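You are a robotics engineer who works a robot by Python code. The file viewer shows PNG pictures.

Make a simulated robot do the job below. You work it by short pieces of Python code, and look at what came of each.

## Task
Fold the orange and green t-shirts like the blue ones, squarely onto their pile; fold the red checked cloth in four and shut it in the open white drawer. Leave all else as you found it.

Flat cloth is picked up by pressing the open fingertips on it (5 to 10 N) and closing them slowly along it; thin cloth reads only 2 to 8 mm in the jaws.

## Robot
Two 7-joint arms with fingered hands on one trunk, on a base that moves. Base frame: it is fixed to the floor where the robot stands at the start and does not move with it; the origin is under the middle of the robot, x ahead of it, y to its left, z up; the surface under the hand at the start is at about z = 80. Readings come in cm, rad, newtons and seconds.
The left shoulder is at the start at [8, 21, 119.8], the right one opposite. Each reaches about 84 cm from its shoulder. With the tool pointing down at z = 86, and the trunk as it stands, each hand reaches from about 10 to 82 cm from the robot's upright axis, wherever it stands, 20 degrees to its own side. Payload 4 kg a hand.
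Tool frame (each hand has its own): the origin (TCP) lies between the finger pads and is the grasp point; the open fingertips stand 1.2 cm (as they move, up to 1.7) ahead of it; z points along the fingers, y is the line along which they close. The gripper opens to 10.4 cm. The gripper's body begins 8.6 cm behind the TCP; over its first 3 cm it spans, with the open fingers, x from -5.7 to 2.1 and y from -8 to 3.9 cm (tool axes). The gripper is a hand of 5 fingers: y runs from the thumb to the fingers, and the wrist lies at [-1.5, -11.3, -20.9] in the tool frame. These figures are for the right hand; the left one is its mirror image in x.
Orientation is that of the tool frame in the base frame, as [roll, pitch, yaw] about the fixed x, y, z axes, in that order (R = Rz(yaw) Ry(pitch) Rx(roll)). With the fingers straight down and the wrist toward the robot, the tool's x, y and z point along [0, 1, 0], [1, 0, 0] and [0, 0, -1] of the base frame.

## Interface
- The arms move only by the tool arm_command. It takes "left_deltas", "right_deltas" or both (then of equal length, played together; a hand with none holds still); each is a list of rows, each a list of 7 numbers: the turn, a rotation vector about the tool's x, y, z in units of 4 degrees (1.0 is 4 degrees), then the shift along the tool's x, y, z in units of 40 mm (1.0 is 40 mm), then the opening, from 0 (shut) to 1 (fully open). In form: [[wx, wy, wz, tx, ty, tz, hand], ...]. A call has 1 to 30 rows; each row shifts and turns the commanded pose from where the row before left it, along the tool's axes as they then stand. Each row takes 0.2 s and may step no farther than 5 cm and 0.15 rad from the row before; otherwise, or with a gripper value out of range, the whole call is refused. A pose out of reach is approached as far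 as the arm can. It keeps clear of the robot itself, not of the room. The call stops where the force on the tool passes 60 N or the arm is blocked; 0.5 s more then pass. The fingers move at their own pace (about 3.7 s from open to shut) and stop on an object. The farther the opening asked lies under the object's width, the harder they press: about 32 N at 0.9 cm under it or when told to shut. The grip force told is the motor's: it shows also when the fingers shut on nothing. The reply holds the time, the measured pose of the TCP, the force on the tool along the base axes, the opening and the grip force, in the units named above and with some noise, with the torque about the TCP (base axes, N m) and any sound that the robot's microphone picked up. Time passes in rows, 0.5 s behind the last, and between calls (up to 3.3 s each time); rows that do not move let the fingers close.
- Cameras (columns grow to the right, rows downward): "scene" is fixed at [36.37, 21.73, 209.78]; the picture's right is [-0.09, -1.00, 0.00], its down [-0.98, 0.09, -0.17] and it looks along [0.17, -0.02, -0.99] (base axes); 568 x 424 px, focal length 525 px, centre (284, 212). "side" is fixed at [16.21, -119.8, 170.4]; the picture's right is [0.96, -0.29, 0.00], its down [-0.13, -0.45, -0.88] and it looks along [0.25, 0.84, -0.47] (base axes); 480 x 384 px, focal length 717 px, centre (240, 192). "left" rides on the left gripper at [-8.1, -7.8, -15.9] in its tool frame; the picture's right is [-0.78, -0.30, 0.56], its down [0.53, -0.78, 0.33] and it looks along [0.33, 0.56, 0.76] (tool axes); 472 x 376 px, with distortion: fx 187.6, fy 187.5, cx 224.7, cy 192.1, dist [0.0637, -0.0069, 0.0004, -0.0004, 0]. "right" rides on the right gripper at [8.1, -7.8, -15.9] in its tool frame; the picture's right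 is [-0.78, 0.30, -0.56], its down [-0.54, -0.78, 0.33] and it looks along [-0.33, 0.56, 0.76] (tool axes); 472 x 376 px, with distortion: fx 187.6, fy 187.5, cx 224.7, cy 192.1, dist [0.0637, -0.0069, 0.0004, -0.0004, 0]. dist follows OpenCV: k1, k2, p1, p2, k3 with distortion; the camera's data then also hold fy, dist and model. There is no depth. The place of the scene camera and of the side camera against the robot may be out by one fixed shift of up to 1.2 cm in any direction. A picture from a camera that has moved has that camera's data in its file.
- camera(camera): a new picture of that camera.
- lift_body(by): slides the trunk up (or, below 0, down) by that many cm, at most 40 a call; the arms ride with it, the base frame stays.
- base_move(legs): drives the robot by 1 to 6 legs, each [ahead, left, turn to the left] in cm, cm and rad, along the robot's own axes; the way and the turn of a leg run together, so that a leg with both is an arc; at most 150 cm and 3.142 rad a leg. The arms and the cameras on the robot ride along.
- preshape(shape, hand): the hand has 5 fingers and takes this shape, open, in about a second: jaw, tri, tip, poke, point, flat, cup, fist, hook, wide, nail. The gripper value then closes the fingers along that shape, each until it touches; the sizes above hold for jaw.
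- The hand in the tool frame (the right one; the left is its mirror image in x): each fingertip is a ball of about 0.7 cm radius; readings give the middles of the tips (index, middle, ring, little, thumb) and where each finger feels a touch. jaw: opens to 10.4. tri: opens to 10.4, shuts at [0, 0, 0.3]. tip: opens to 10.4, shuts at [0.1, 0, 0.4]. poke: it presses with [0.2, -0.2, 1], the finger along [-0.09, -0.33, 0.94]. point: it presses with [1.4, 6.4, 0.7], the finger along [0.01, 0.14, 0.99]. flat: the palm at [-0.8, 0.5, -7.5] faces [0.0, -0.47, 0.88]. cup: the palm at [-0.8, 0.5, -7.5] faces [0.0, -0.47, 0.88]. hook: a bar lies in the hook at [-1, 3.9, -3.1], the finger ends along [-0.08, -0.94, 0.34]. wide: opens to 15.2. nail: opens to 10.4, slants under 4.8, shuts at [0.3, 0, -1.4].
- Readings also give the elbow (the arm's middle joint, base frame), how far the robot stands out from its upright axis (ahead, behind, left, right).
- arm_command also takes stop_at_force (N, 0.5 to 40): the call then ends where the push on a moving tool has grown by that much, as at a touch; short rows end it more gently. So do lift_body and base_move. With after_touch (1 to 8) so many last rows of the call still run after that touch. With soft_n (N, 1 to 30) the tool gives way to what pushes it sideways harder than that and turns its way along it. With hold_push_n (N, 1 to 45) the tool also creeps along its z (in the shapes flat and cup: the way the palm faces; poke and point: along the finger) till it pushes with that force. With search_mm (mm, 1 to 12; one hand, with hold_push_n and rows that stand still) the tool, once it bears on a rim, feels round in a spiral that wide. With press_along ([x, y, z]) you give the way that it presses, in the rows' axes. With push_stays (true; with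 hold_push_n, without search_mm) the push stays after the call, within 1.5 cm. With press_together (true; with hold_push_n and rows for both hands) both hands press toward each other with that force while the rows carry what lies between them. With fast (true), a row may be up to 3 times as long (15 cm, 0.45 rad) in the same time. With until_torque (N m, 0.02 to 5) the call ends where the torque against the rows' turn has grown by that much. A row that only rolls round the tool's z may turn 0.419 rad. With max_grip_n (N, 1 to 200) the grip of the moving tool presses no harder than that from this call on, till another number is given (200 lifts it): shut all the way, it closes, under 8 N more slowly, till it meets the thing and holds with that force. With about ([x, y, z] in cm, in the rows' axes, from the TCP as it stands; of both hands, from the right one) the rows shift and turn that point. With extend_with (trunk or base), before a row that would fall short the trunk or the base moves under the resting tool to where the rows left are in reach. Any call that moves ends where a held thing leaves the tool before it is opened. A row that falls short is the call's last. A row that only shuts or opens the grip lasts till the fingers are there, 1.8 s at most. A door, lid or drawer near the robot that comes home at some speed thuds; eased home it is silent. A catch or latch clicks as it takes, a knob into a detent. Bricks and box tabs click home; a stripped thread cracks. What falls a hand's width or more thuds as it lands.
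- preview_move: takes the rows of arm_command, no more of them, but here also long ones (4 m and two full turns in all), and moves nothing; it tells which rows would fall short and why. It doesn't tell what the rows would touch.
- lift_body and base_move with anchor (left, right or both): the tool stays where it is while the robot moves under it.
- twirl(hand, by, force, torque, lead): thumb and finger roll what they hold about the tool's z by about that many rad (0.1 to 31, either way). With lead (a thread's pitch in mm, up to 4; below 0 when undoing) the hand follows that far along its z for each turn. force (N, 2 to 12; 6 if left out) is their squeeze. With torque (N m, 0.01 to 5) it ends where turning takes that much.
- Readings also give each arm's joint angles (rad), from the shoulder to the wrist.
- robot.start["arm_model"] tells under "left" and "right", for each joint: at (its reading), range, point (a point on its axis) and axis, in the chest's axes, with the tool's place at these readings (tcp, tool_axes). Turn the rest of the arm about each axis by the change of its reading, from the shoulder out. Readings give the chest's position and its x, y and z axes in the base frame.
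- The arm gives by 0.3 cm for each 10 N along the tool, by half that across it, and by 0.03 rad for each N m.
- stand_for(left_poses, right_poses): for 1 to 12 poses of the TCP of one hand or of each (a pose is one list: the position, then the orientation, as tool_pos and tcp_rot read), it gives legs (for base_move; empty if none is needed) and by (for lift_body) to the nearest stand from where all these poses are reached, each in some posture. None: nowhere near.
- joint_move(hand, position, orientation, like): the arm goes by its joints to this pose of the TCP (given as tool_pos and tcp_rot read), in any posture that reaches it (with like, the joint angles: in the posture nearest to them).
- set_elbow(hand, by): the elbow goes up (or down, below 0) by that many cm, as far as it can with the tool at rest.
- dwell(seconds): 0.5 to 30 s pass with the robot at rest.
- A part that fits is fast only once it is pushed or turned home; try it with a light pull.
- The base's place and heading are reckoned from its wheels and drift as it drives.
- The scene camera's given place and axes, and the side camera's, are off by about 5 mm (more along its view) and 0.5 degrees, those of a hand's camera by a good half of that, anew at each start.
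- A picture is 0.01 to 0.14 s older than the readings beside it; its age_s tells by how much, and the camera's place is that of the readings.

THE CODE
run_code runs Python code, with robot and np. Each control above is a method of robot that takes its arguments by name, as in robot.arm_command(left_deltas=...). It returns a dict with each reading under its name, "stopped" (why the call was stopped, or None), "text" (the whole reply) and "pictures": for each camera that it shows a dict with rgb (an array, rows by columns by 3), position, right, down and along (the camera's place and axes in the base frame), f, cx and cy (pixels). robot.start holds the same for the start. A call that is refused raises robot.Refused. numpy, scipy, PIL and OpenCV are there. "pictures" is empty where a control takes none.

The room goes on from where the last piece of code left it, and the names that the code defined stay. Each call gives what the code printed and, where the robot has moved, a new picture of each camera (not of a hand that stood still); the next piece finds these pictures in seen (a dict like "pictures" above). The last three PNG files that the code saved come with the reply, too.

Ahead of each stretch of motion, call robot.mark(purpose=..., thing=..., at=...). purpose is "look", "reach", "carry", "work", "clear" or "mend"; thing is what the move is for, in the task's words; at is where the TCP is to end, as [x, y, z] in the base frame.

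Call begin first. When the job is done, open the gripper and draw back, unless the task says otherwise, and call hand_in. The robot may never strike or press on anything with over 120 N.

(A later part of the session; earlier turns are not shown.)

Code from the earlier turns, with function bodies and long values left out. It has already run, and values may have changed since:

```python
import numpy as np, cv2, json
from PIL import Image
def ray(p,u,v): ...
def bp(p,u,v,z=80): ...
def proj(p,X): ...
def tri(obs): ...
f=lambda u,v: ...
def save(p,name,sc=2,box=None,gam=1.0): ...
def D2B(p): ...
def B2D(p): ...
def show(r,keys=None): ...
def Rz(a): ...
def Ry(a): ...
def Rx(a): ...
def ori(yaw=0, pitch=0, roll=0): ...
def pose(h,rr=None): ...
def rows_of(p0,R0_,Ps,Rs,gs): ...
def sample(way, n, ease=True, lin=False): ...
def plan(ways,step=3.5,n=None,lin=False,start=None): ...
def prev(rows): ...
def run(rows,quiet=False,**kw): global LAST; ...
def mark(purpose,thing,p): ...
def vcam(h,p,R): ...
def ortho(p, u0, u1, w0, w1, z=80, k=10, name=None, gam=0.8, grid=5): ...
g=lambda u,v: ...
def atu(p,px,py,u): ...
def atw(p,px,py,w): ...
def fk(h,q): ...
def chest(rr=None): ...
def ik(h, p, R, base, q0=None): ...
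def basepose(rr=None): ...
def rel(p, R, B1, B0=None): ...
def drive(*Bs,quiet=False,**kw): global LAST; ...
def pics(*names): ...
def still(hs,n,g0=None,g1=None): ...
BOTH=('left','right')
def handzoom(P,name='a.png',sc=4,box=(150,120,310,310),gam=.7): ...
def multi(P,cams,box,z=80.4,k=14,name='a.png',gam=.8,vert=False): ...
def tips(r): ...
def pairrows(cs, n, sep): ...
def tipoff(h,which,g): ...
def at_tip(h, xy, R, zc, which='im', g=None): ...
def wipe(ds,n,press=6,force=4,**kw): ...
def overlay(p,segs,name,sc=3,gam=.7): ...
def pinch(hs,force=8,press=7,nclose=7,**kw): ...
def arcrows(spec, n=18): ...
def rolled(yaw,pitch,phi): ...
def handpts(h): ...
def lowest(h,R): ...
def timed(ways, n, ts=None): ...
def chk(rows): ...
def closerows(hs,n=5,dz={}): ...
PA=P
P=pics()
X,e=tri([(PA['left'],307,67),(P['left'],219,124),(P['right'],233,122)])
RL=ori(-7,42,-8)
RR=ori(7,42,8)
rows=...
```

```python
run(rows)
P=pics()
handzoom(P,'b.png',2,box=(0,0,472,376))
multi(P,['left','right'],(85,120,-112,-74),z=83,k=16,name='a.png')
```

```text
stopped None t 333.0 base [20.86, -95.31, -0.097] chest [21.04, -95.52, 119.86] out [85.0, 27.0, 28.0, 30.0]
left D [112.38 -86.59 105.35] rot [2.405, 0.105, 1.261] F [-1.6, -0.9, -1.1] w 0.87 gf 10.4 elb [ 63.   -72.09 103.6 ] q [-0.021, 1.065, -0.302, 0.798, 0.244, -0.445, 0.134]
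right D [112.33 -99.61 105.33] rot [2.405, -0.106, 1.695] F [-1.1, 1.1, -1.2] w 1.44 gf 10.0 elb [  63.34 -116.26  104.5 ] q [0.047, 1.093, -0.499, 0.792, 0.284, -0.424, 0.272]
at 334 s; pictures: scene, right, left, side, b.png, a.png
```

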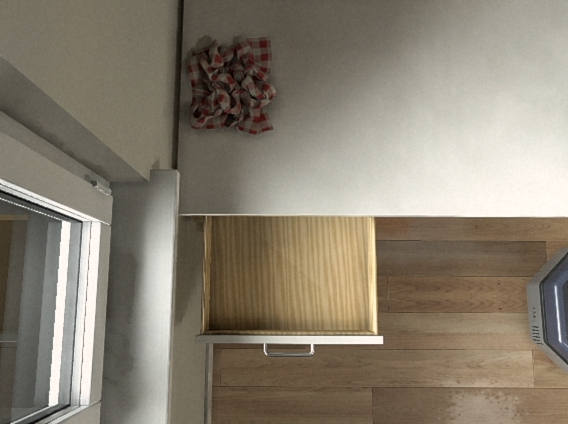

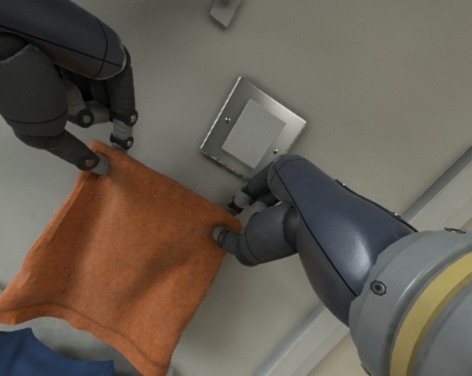

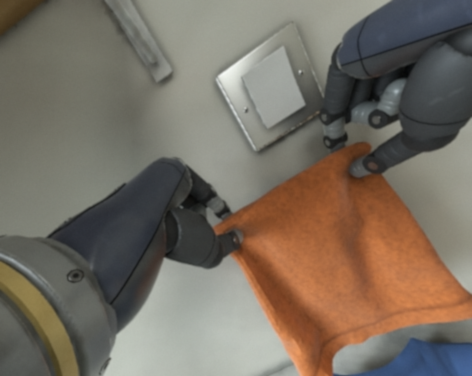

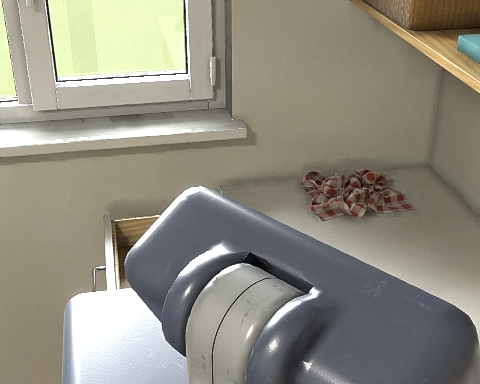

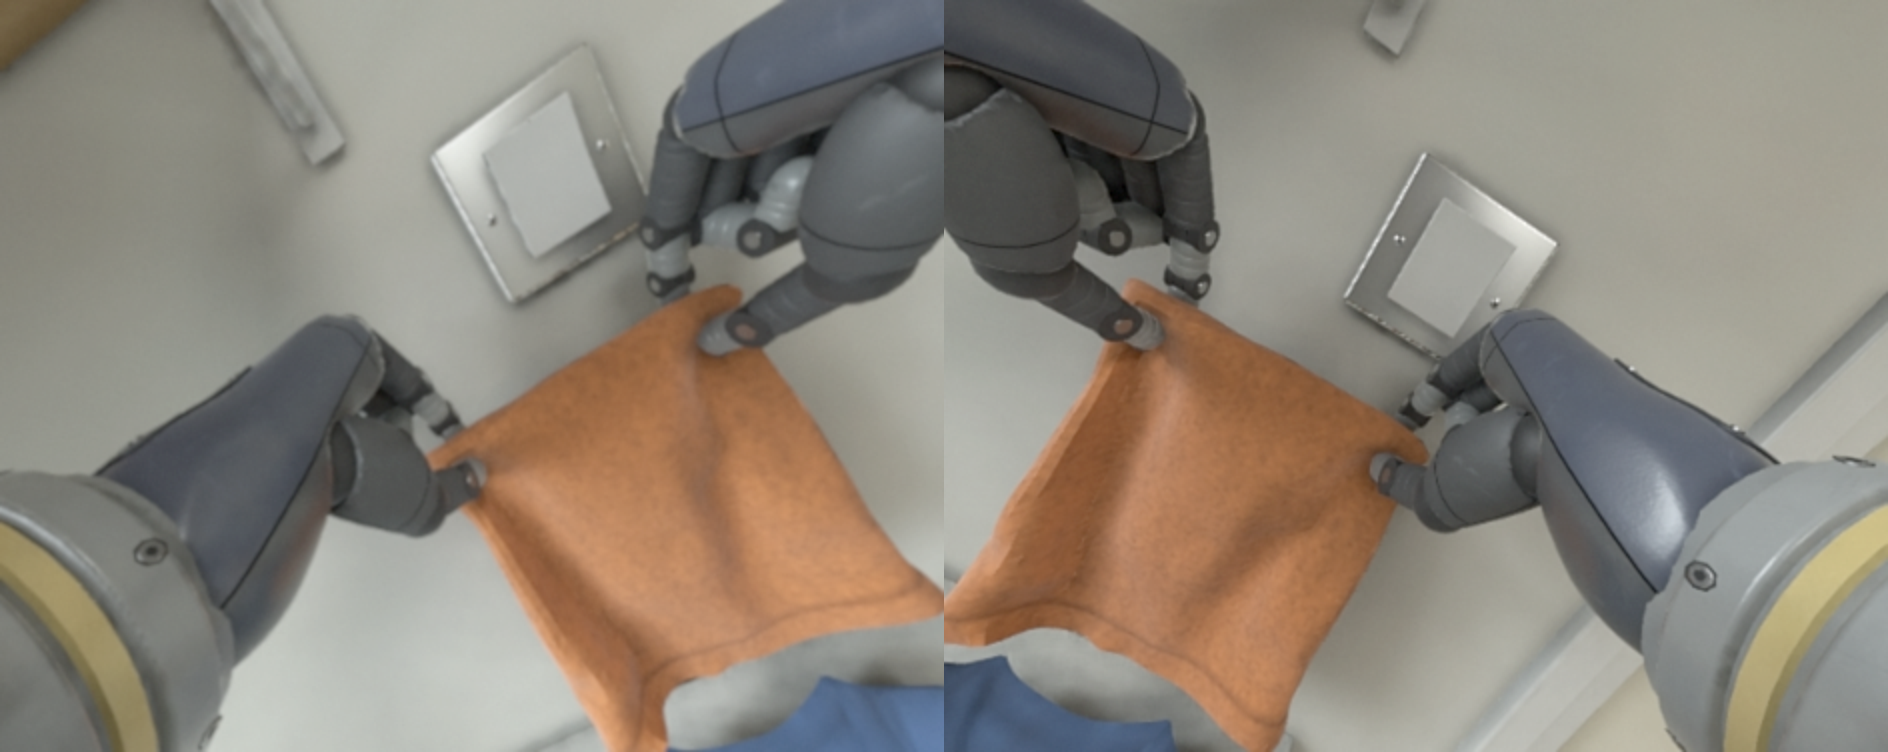

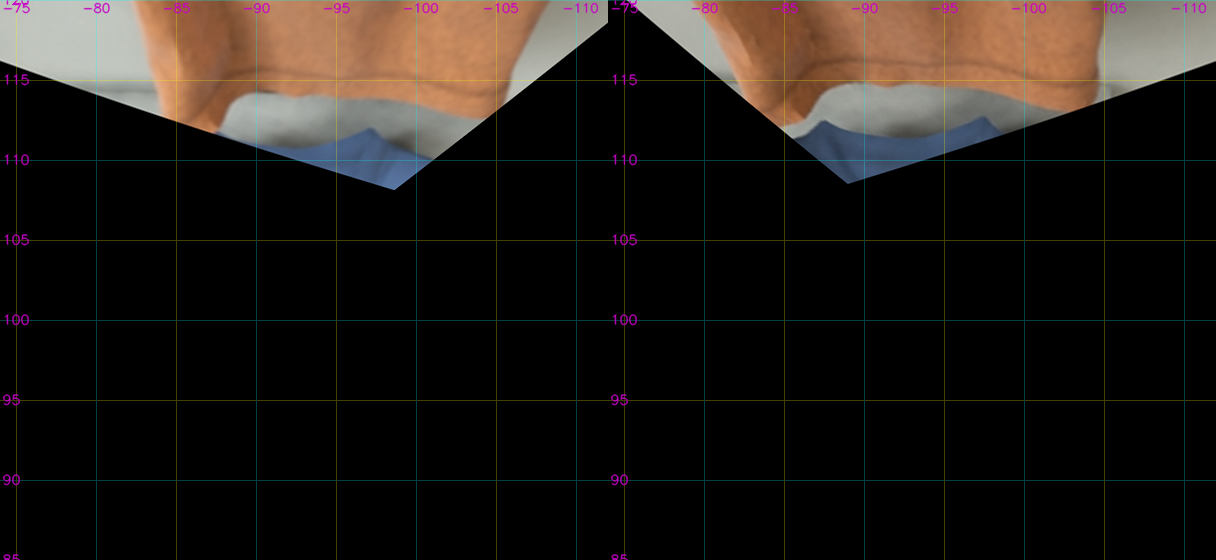

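```python
mark('carry','orange t-shirt',(93,-93.2,85.8))
def both(cs,sep,yaw,rl):
    return {h:[((u,w+sg*sep/2,z),ori(-sg*yaw,pt,-sg*rl)) for u,w,z,pt in cs] for h,sg in(('left',1),('right',-1))}
rows=timed(both([(111.5,-92.7,101.2,42),(108,-92.7,98.8,42),(103,-92.9,94.8,42),(97.5,-93.1,89.8,41)],13.0,7,8),15,ts=[.22,.42,.68,1])
chk(rows);run(rows)
P=pics()
handzoom(P,'b.png',2,box=(0,0,472,376))
multi(P,['left','right'],(85,120,-112,-74),z=84,k=16,name='a.png')
```

```text
left 15 max rot 0.0038958242232018654 max step 1.8086313185557237
right 15 max rot 0.003895824223201894 max step 1.8086313185557237
stopped None t 337.1 base [20.86, -95.31, -0.097] chest [20.91, -95.49, 119.86] out [70.0, 27.0, 28.0, 29.0]
left D [ 97.46 -86.59  89.67] rot [2.423, 0.108, 1.257] F [-1.2, -1.7, -1.0] w 0.87 gf 10.7 elb [ 47.59 -71.67  91.5 ] q [-0.009, 0.4, -0.253, 1.332, 0.042, -0.351, 0.166]
right D [ 97.55 -99.59  89.76] rot [2.421, -0.104, 1.684] F [-0.6, 0.5, -1.5] w 1.44 gf 9.7 elb [  48.02 -115.83   91.7 ] q [0.086, 0.419, -0.407, 1.326, -0.063, -0.353, 0.333]
at 337 s; pictures: scene, right, left, side, b.png, a.png
```

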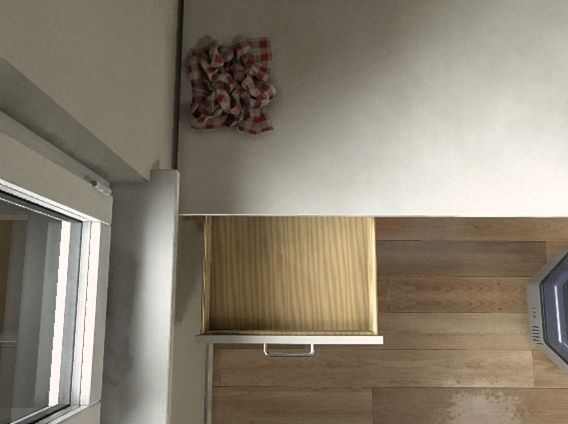

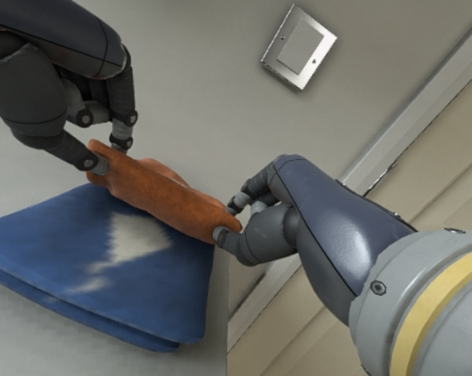

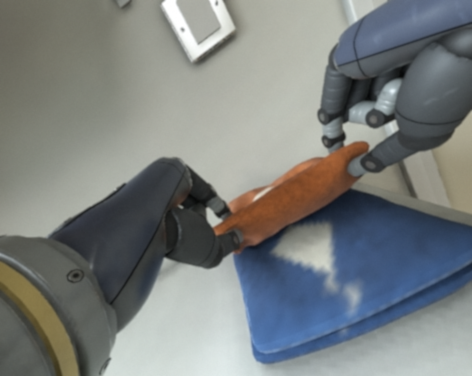

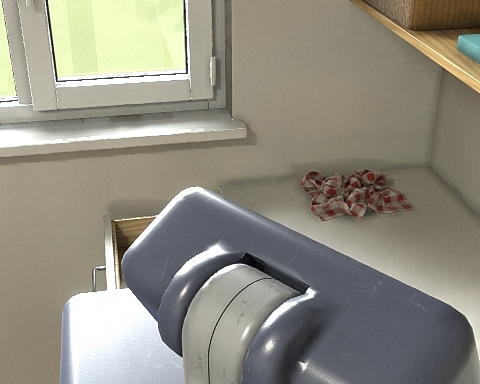

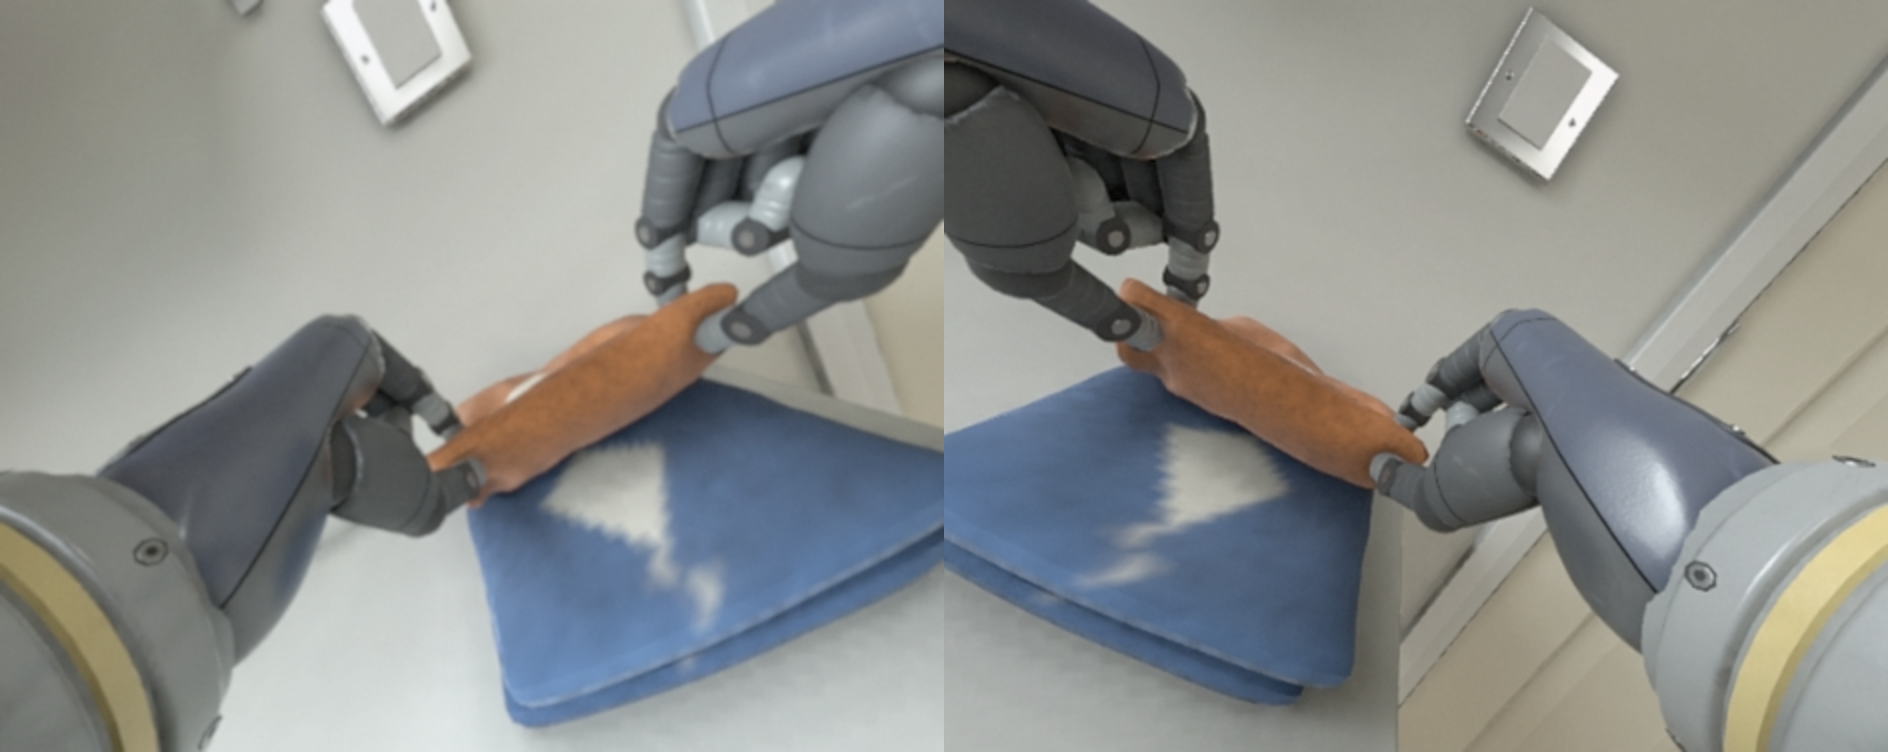

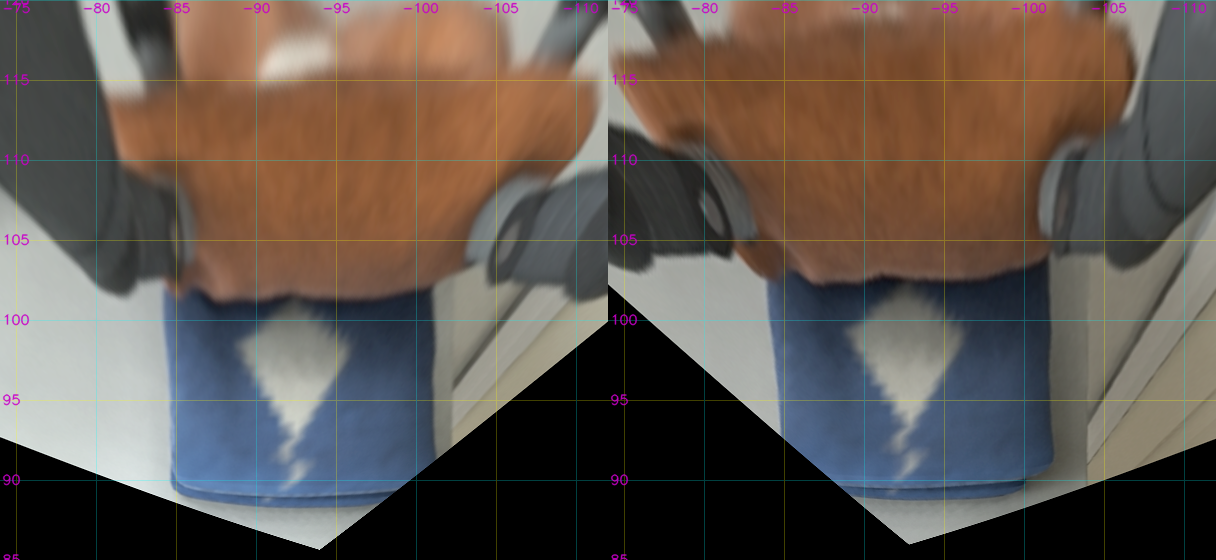

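```python
rows=timed(both([(94.8,-93.1,87.7,39),(92.7,-93.1,86.5,36)],13.0,7,8),5)
run(rows,quiet=True)
mark('clear','orange t-shirt',(87,-93.1,97))
w=both([(92.4,-93.1,86.5,33),(91.6,-93.1,86.5,30),(87.6,-93.1,86.8,26),(86,-93.1,91,20),(88,-93.1,99,12)],13.0,7,10)
for h in BOTH: w[h]=[(p,R,g) for (p,R),g in zip(w[h],(.12,.22,.25,.28,.3))]
rows=timed(w,19,ts=[.17,.34,.58,.75,1]);chk(rows);prev(rows);run(rows)
P=pics()
handzoom(P,'b.png',2,box=(0,0,472,376))
multi(P,['left','right'],(82,120,-112,-74),z=85,k=16,name='a.png')
```

```text
left 19 max rot 0.034222142195967385 max step 2.045361662497225
right 19 max rot 0.03422214219596731 max step 2.045361662497225
every row is in reach
left fingertips at the last pose, as now bent (base frame): [[80.1, -94.9, 98.8], [78.3, -92.5, 104.5], [78.4, -90.7, 104.7], [78.6, -89.4, 105.1], [78.3, -94.5, 98.6]]
right fingertips at the last pose, as now bent (base frame): [[79.1, -107.3, 99.0], [76.7, -109.4, 104.5], [76.3, -111.2, 104.8], [76.3, -112.4, 105.1], [77.0, -107.3, 98.6]]
stopped None t 344.5 base [20.86, -95.31, -0.097] chest [20.91, -95.5, 119.82] out [62.0, 27.0, 28.0, 30.0]
left D [ 87.98 -86.54  98.92] rot [2.929, 0.172, 1.312] F [-0.9, -0.7, -0.7] w 3.24 gf 0.1 elb [ 54.13 -71.74  94.6 ] q [-0.01, 0.641, -0.258, 1.71, 0.168, -1.452, 0.267]
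right D [ 87.93 -99.58  99.08] rot [2.926, -0.167, 1.635] F [-0.8, 0.5, -1.7] w 3.03 gf 0.1 elb [  54.66 -116.9    95.2 ] q [0.113, 0.674, -0.438, 1.712, 0.222, -1.438, 0.354]
at 345 s; pictures: scene, right, left, side, b.png, a.png
```

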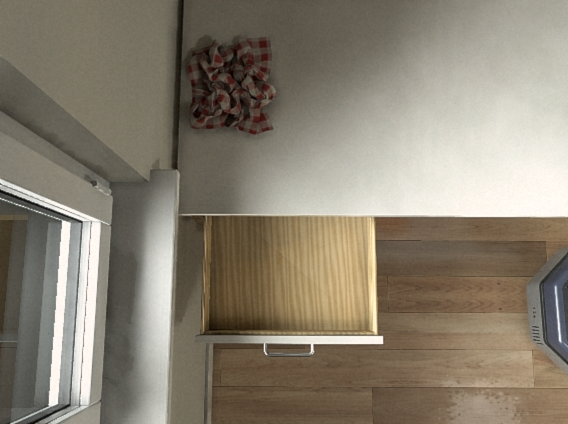

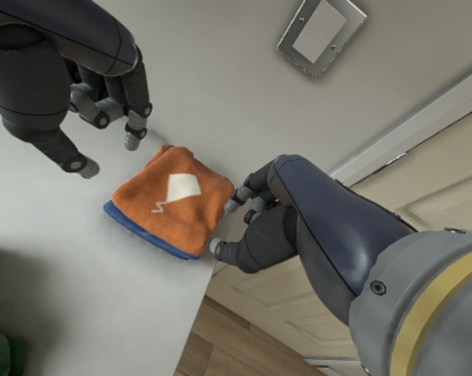

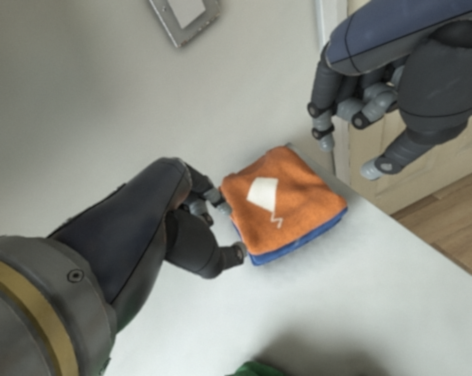

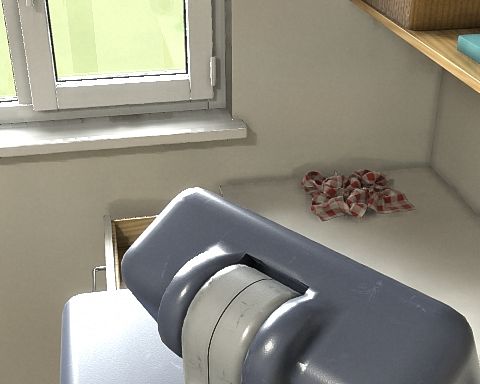

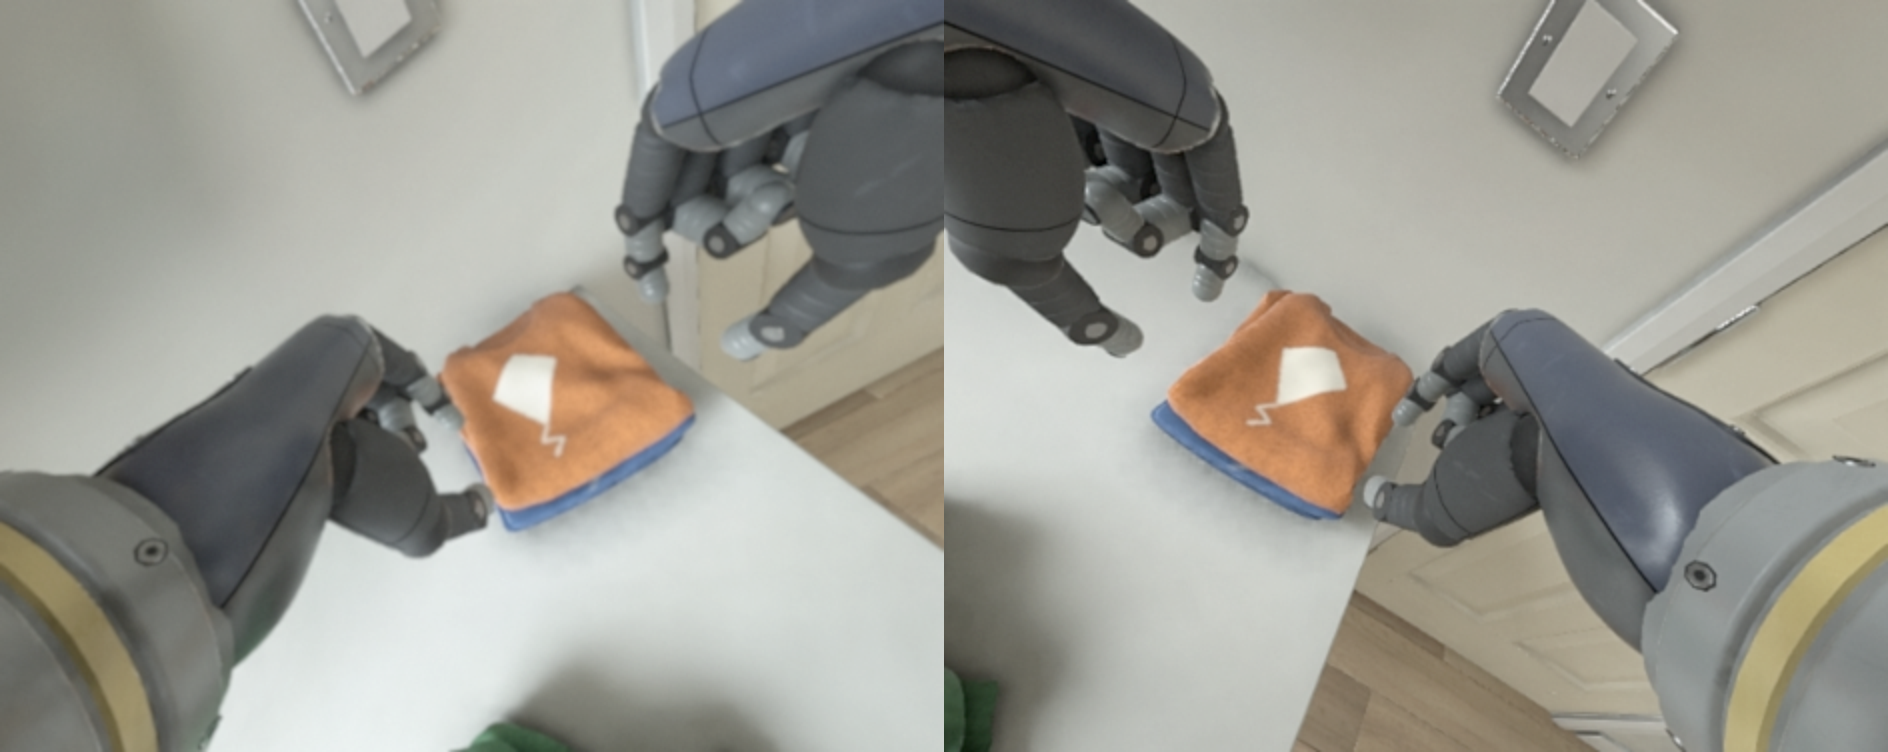

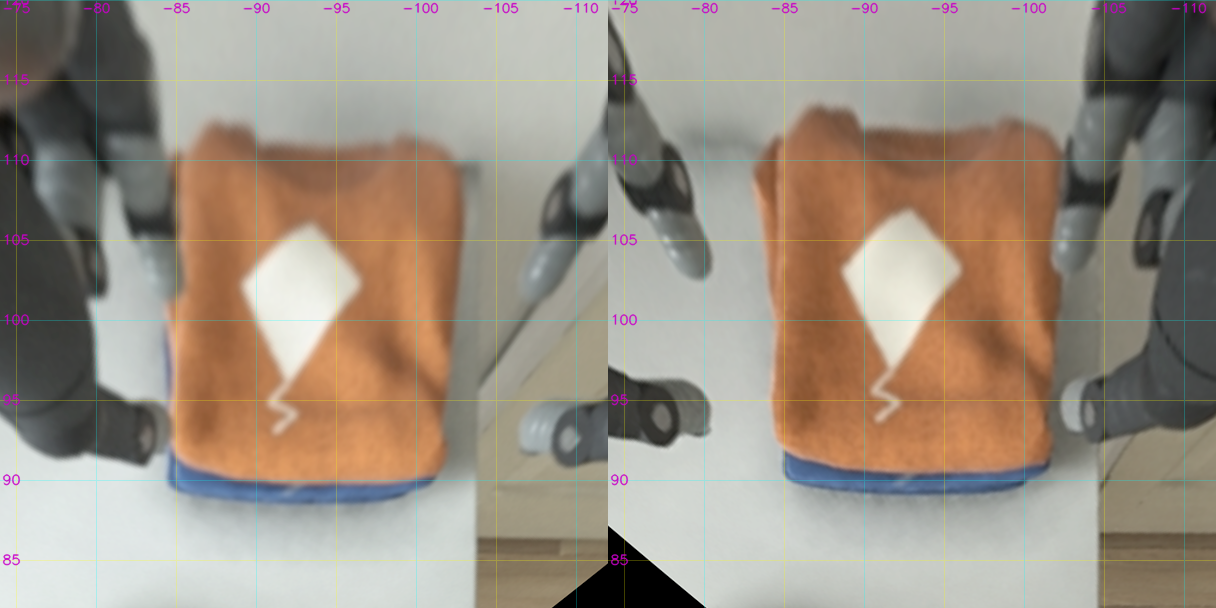

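```python
mark('reach','green t-shirt',(72,-78,100))
B1=(29.9,-78.5,0)
w={}
for h,sg in(('left',1),('right',-1)):
    p,R=rel((73,-78.5+sg*13,101),ori(-sg*8,-8,-sg*8),B1);w[h]=[(p,R,.4)]
rows=timed(w,8);chk(rows);prev(rows);run(rows,quiet=True)
drive(B1)
P=pics()
handzoom(P,'b.png',2,box=(0,0,472,376))
multi(P,['left','right'],(55,92,-97,-60),z=83,k=22,name='a.png')
```

```text
left 8 max rot 0.0501639168818525 max step 2.3568079800078183
right 8 max rot 0.05054315894363903 max step 2.334801941726789
every row is in reach
left fingertips at the last pose, as now bent (base frame): [[67.0, -87.2, 100.4], [65.6, -85.1, 105.6], [65.8, -83.4, 106.2], [66.0, -82.2, 106.7], [62.6, -86.0, 101.1]]
right fingertips at the last pose, as now bent (base frame): [[64.7, -112.2, 100.3], [62.8, -113.9, 105.5], [62.7, -115.6, 106.1], [62.7, -116.8, 106.7], [60.2, -112.4, 101.0]]
stopped None t 348.4 base [21.94, -80.94, -0.098] chest [22.37, -81.0, 119.85] out [49.0, 27.0, 40.0, 39.0]
left D [ 73.17 -65.39 101.  ] rot [-2.999, 0.142, 1.354] F [-0.8, -1.4, 0.2] w 4.26 gf 0.0 elb [ 55.24 -45.72  98.5 ] q [0.539, 0.827, -0.74, 2.051, 0.691, -2.005, 0.607]
right D [ 73.14 -91.35 100.97] rot [-2.997, -0.138, 1.589] F [0.0, 0.3, -1.3] w 4.08 gf 0.1 elb [  55.32 -111.31   98.5 ] q [0.518, 0.829, -0.742, 2.047, 0.681, -2.007, 0.618]
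base D [ 29.6  -78.46  -0.11]
at 348 s; pictures: scene, right, left, side, b.png, a.png
```

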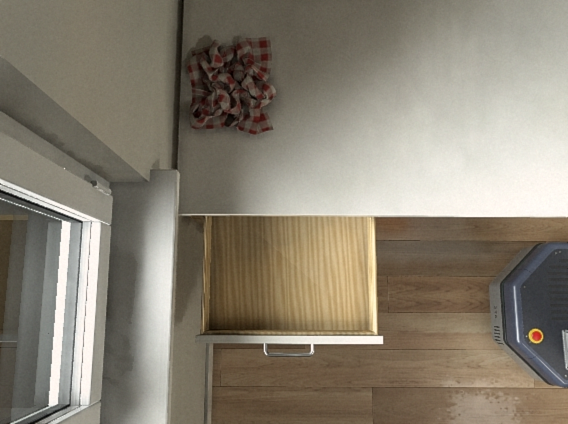

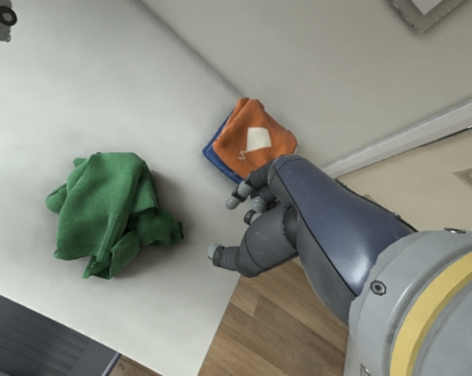

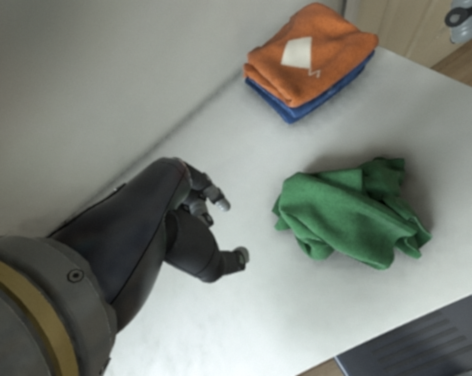

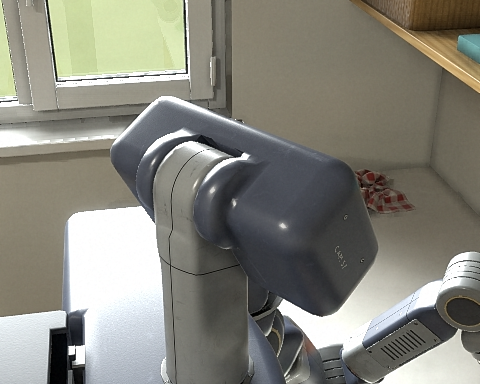

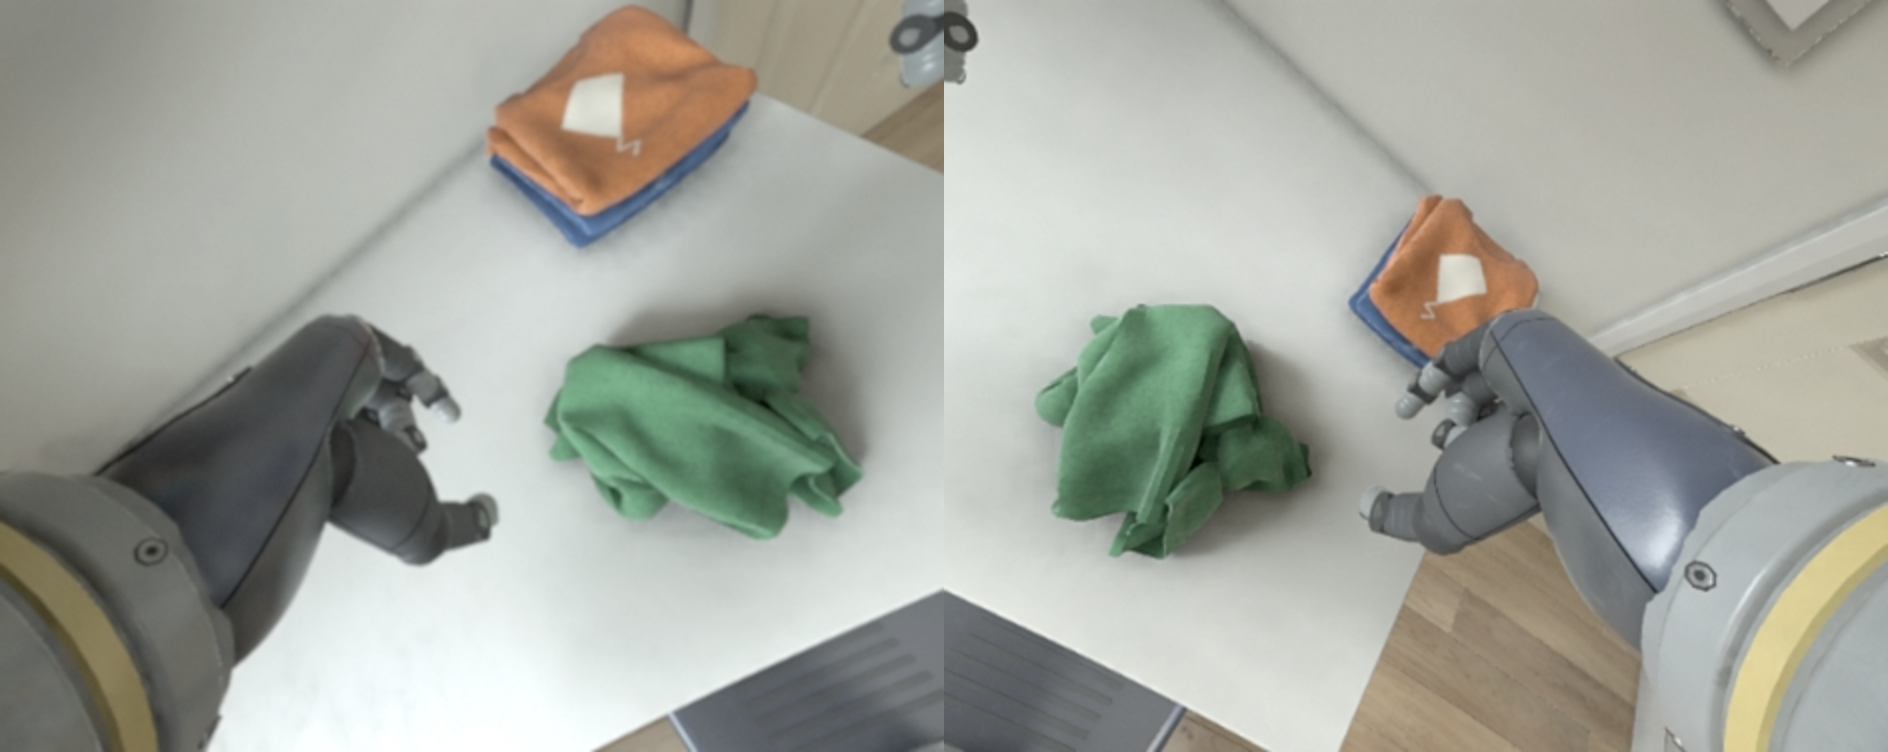

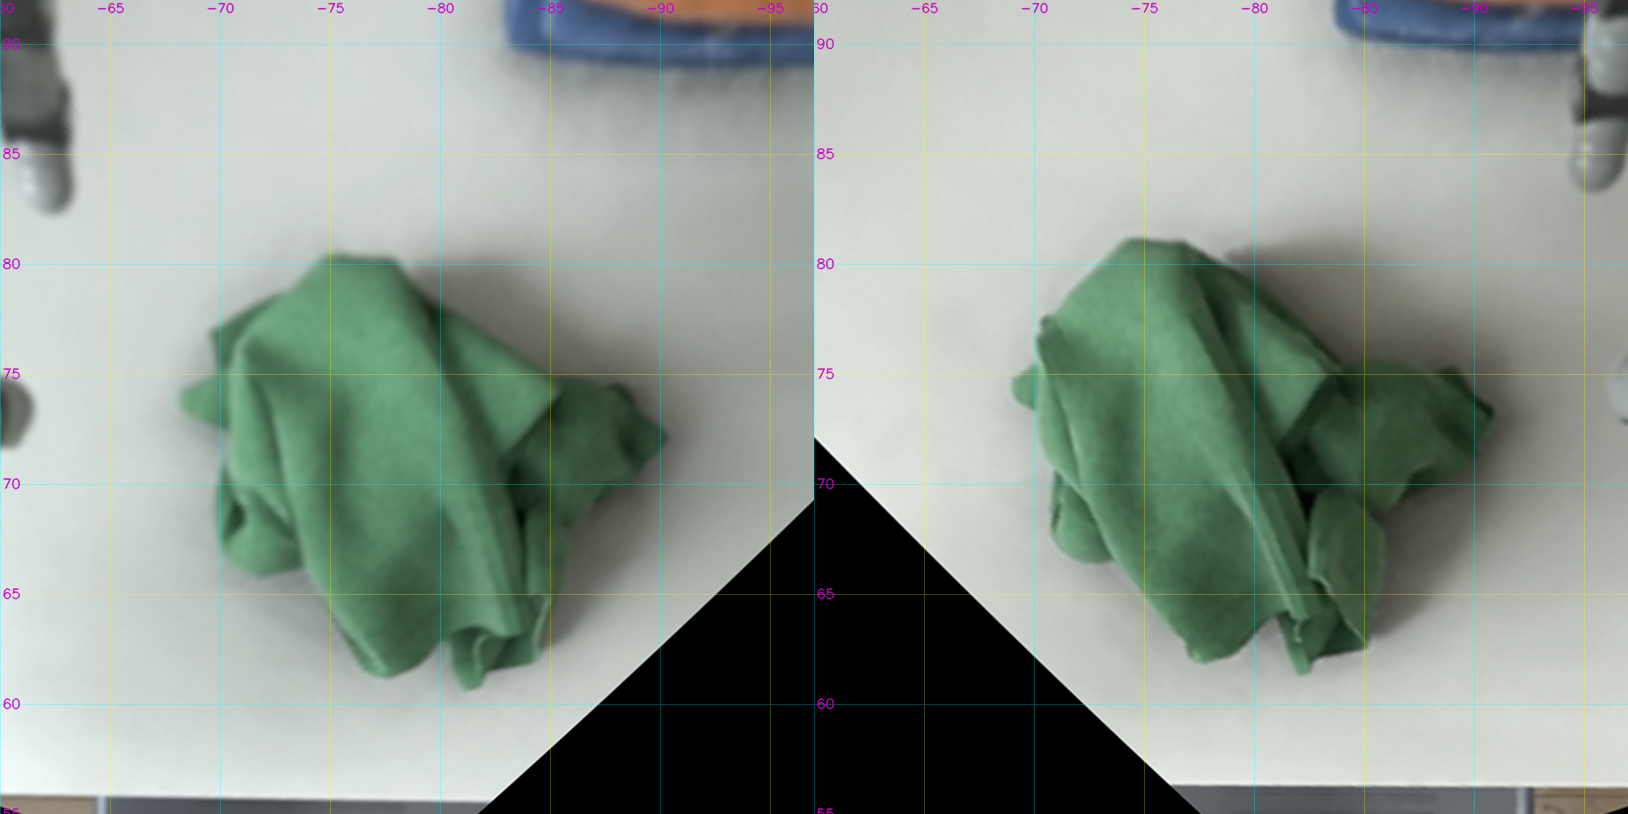

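```python
def avg(name,n=6):
    ps=[robot.camera(camera=name)['pictures'][name] for _ in range(n)]
    p=dict(ps[-1]);p['rgb']=np.mean([np.asarray(q['rgb']).astype(float) for q in ps],0);return p
def enh(p,name,box,sc=8,lo=1,hi=99.5,sharp=1.2,gam=.8):
    a=np.asarray(p['rgb']).astype(np.float32)[box[1]:box[3],box[0]:box[2]]
    a=cv2.resize(a,None,fx=sc,fy=sc,interpolation=cv2.INTER_CUBIC)
    a=a+sharp*(a-cv2.GaussianBlur(a,(0,0),sc*1.3))
    l,h=np.percentile(a,[lo,hi]);a=np.clip((a-l)/(h-l),0,1)**gam
    Image.fromarray((a*255).astype(np.uint8)).save(name)
A={h:avg(h) for h in BOTH}
enh(A['left'],'a.png',(262,145,442,280),hi=60,gam=.9)
enh(A['right'],'b.png',(38,140,198,290),hi=60,gam=.8)
print(robot.camera(camera='left')['clock'] if 'clock' in robot.camera(camera='left') else '')
```

```text
at 348 s; pictures: a.png, b.png
```

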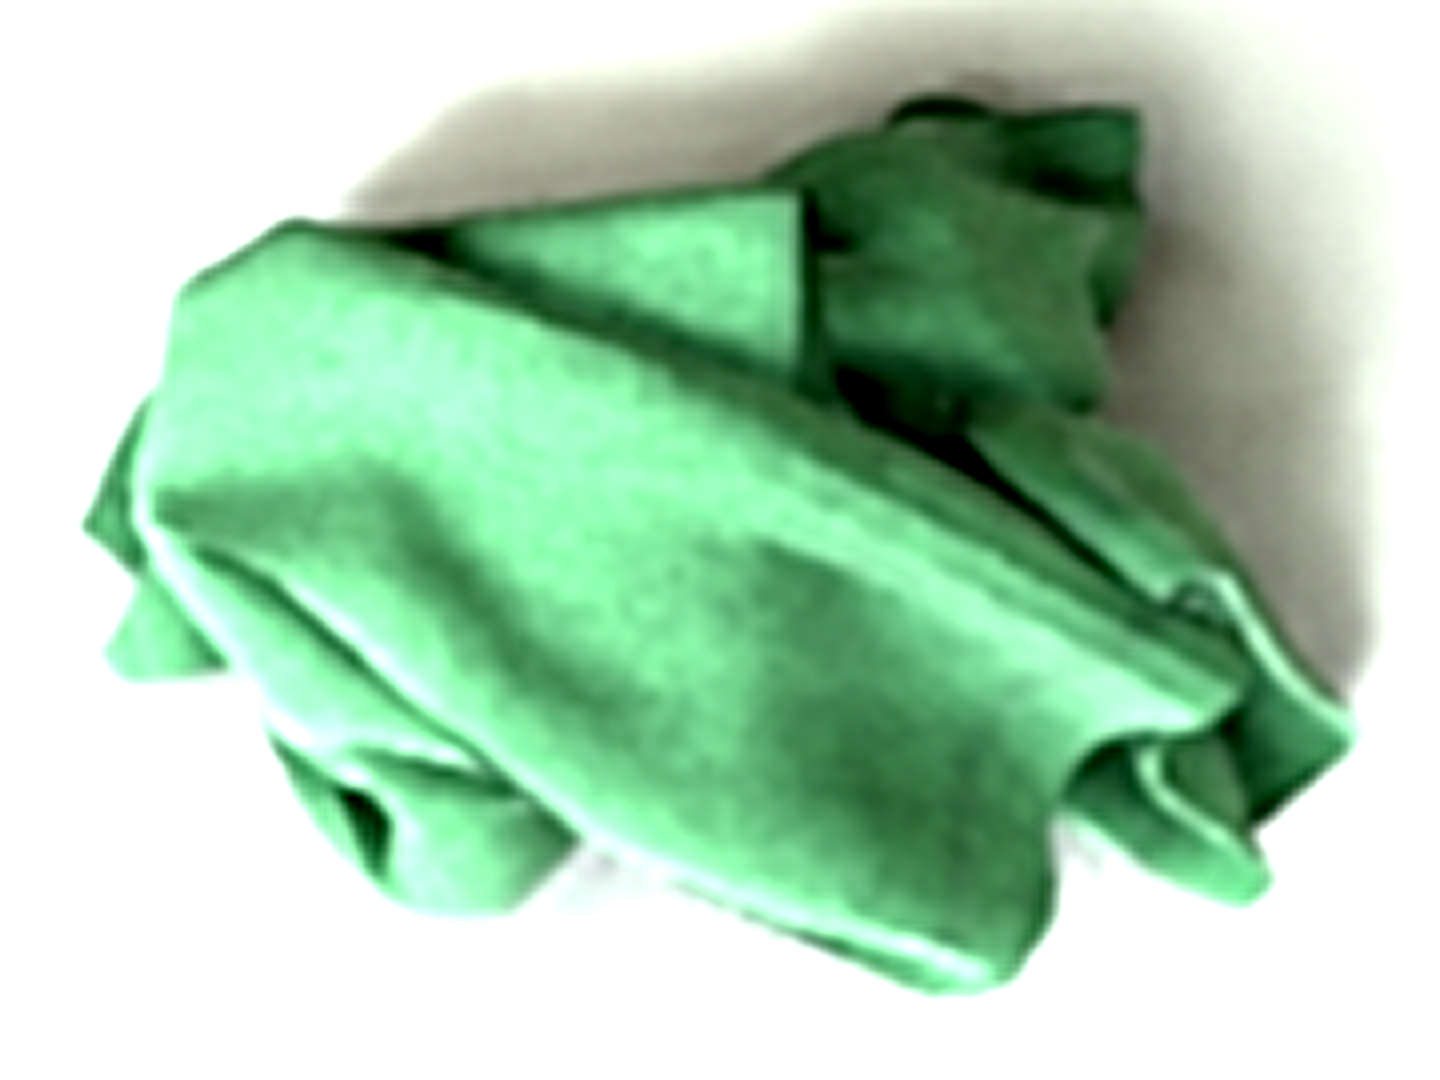

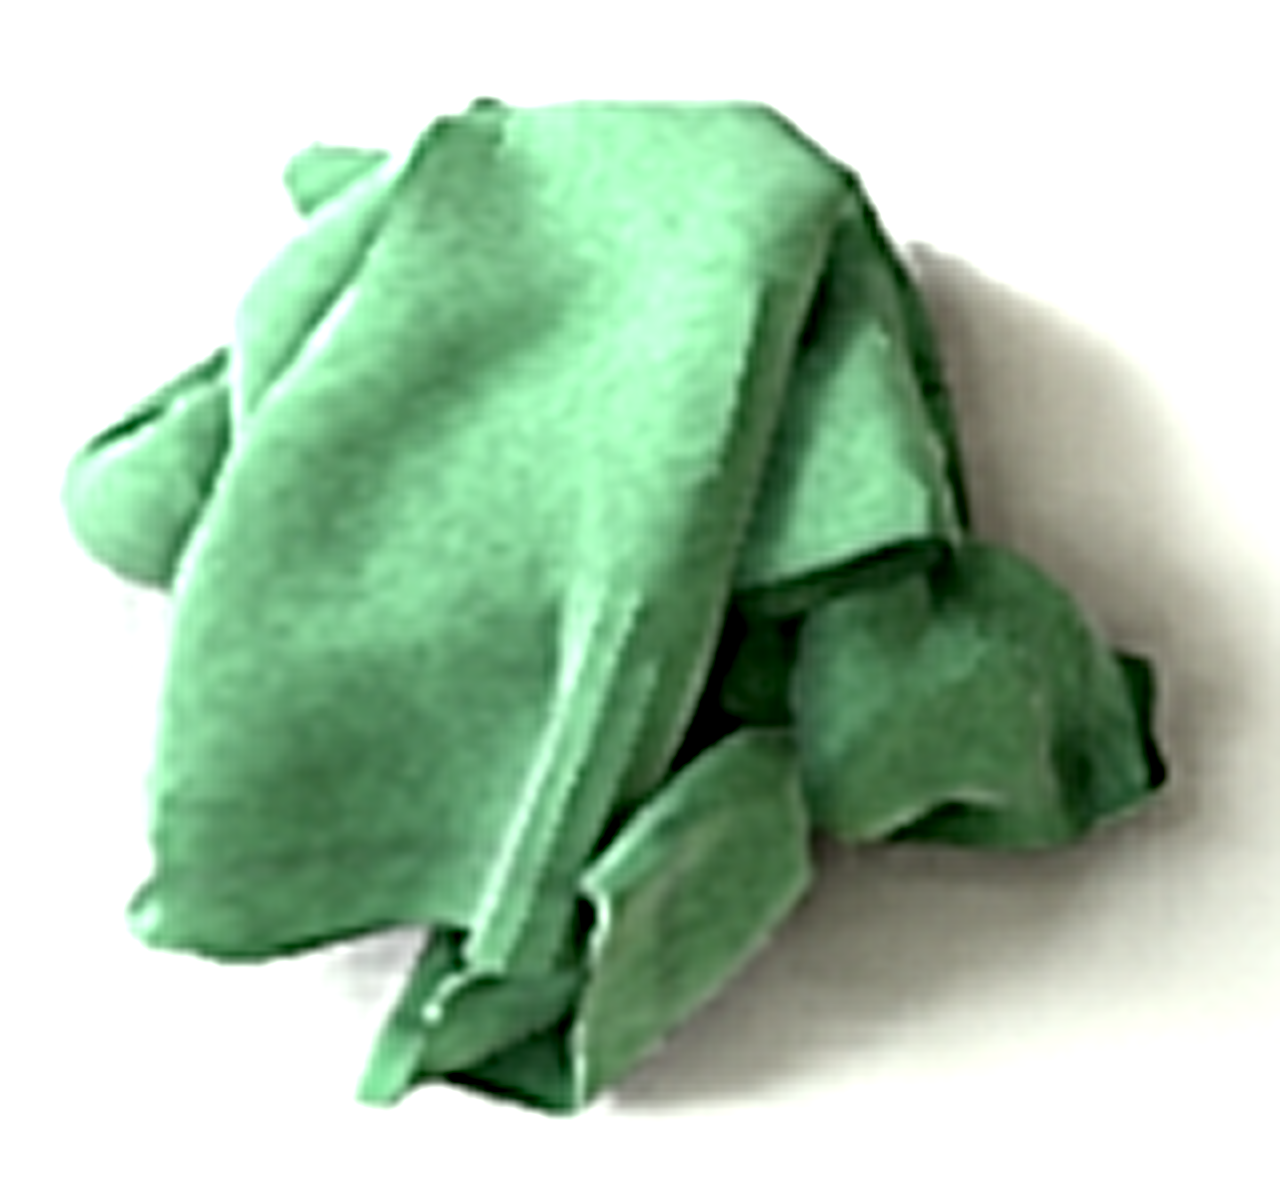

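```python
mark('reach','green t-shirt',(64,-81,87))
rows=timed({'left':[((64.5,-70,88),ori(-20,-5,-6),.36)],'right':[((66.5,-92,88),ori(20,-5,6),.36)]},8)
chk(rows);prev(rows);run(rows)
A={h:avg(h,4) for h in BOTH}
multi(A,['left','right'],(56,84,-94,-66),z=83,k=30,name='a.png',gam=.7)
handzoom(A,'b.png',2,box=(0,0,472,376))
```

```text
left 8 max rot 0.03177191572246393 max step 2.327793222460994
right 8 max rot 0.03263593885507496 max step 2.083769999893223
every row is in reach
left fingertips at the last pose, as now bent (base frame): [[59.9, -77.2, 87.4], [58.1, -74.7, 92.6], [58.6, -73.1, 93.3], [59.1, -71.9, 93.9], [54.8, -74.7, 88.0]]
right fingertips at the last pose, as now bent (base frame): [[60.0, -97.3, 87.3], [57.7, -99.4, 92.5], [57.9, -101.0, 93.2], [58.1, -102.2, 93.8], [54.6, -98.7, 87.9]]
stopped None t 351.2 base [21.94, -80.94, -0.098] chest [22.23, -81.09, 119.85] out [43.0, 27.0, 34.0, 29.0]
left D [ 64.45 -70.04  88.04] rot [-3.056, 0.104, 1.135] F [-0.8, -1.0, 0.1] w 3.85 gf 0.0 elb [ 36.71 -51.52  90.4 ] q [1.429, 0.183, -1.812, 2.255, 0.211, -1.63, 0.206]
right D [ 66.48 -92.09  88.03] rot [-3.054, -0.106, 1.815] F [-0.3, 0.9, -0.6] w 3.82 gf 0.1 elb [  36.13 -101.91   89.9 ] q [1.33, 0.072, -1.403, 2.21, 0.293, -1.682, -0.106]
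at 351 s; pictures: scene, right, left, side, a.png, b.png
```

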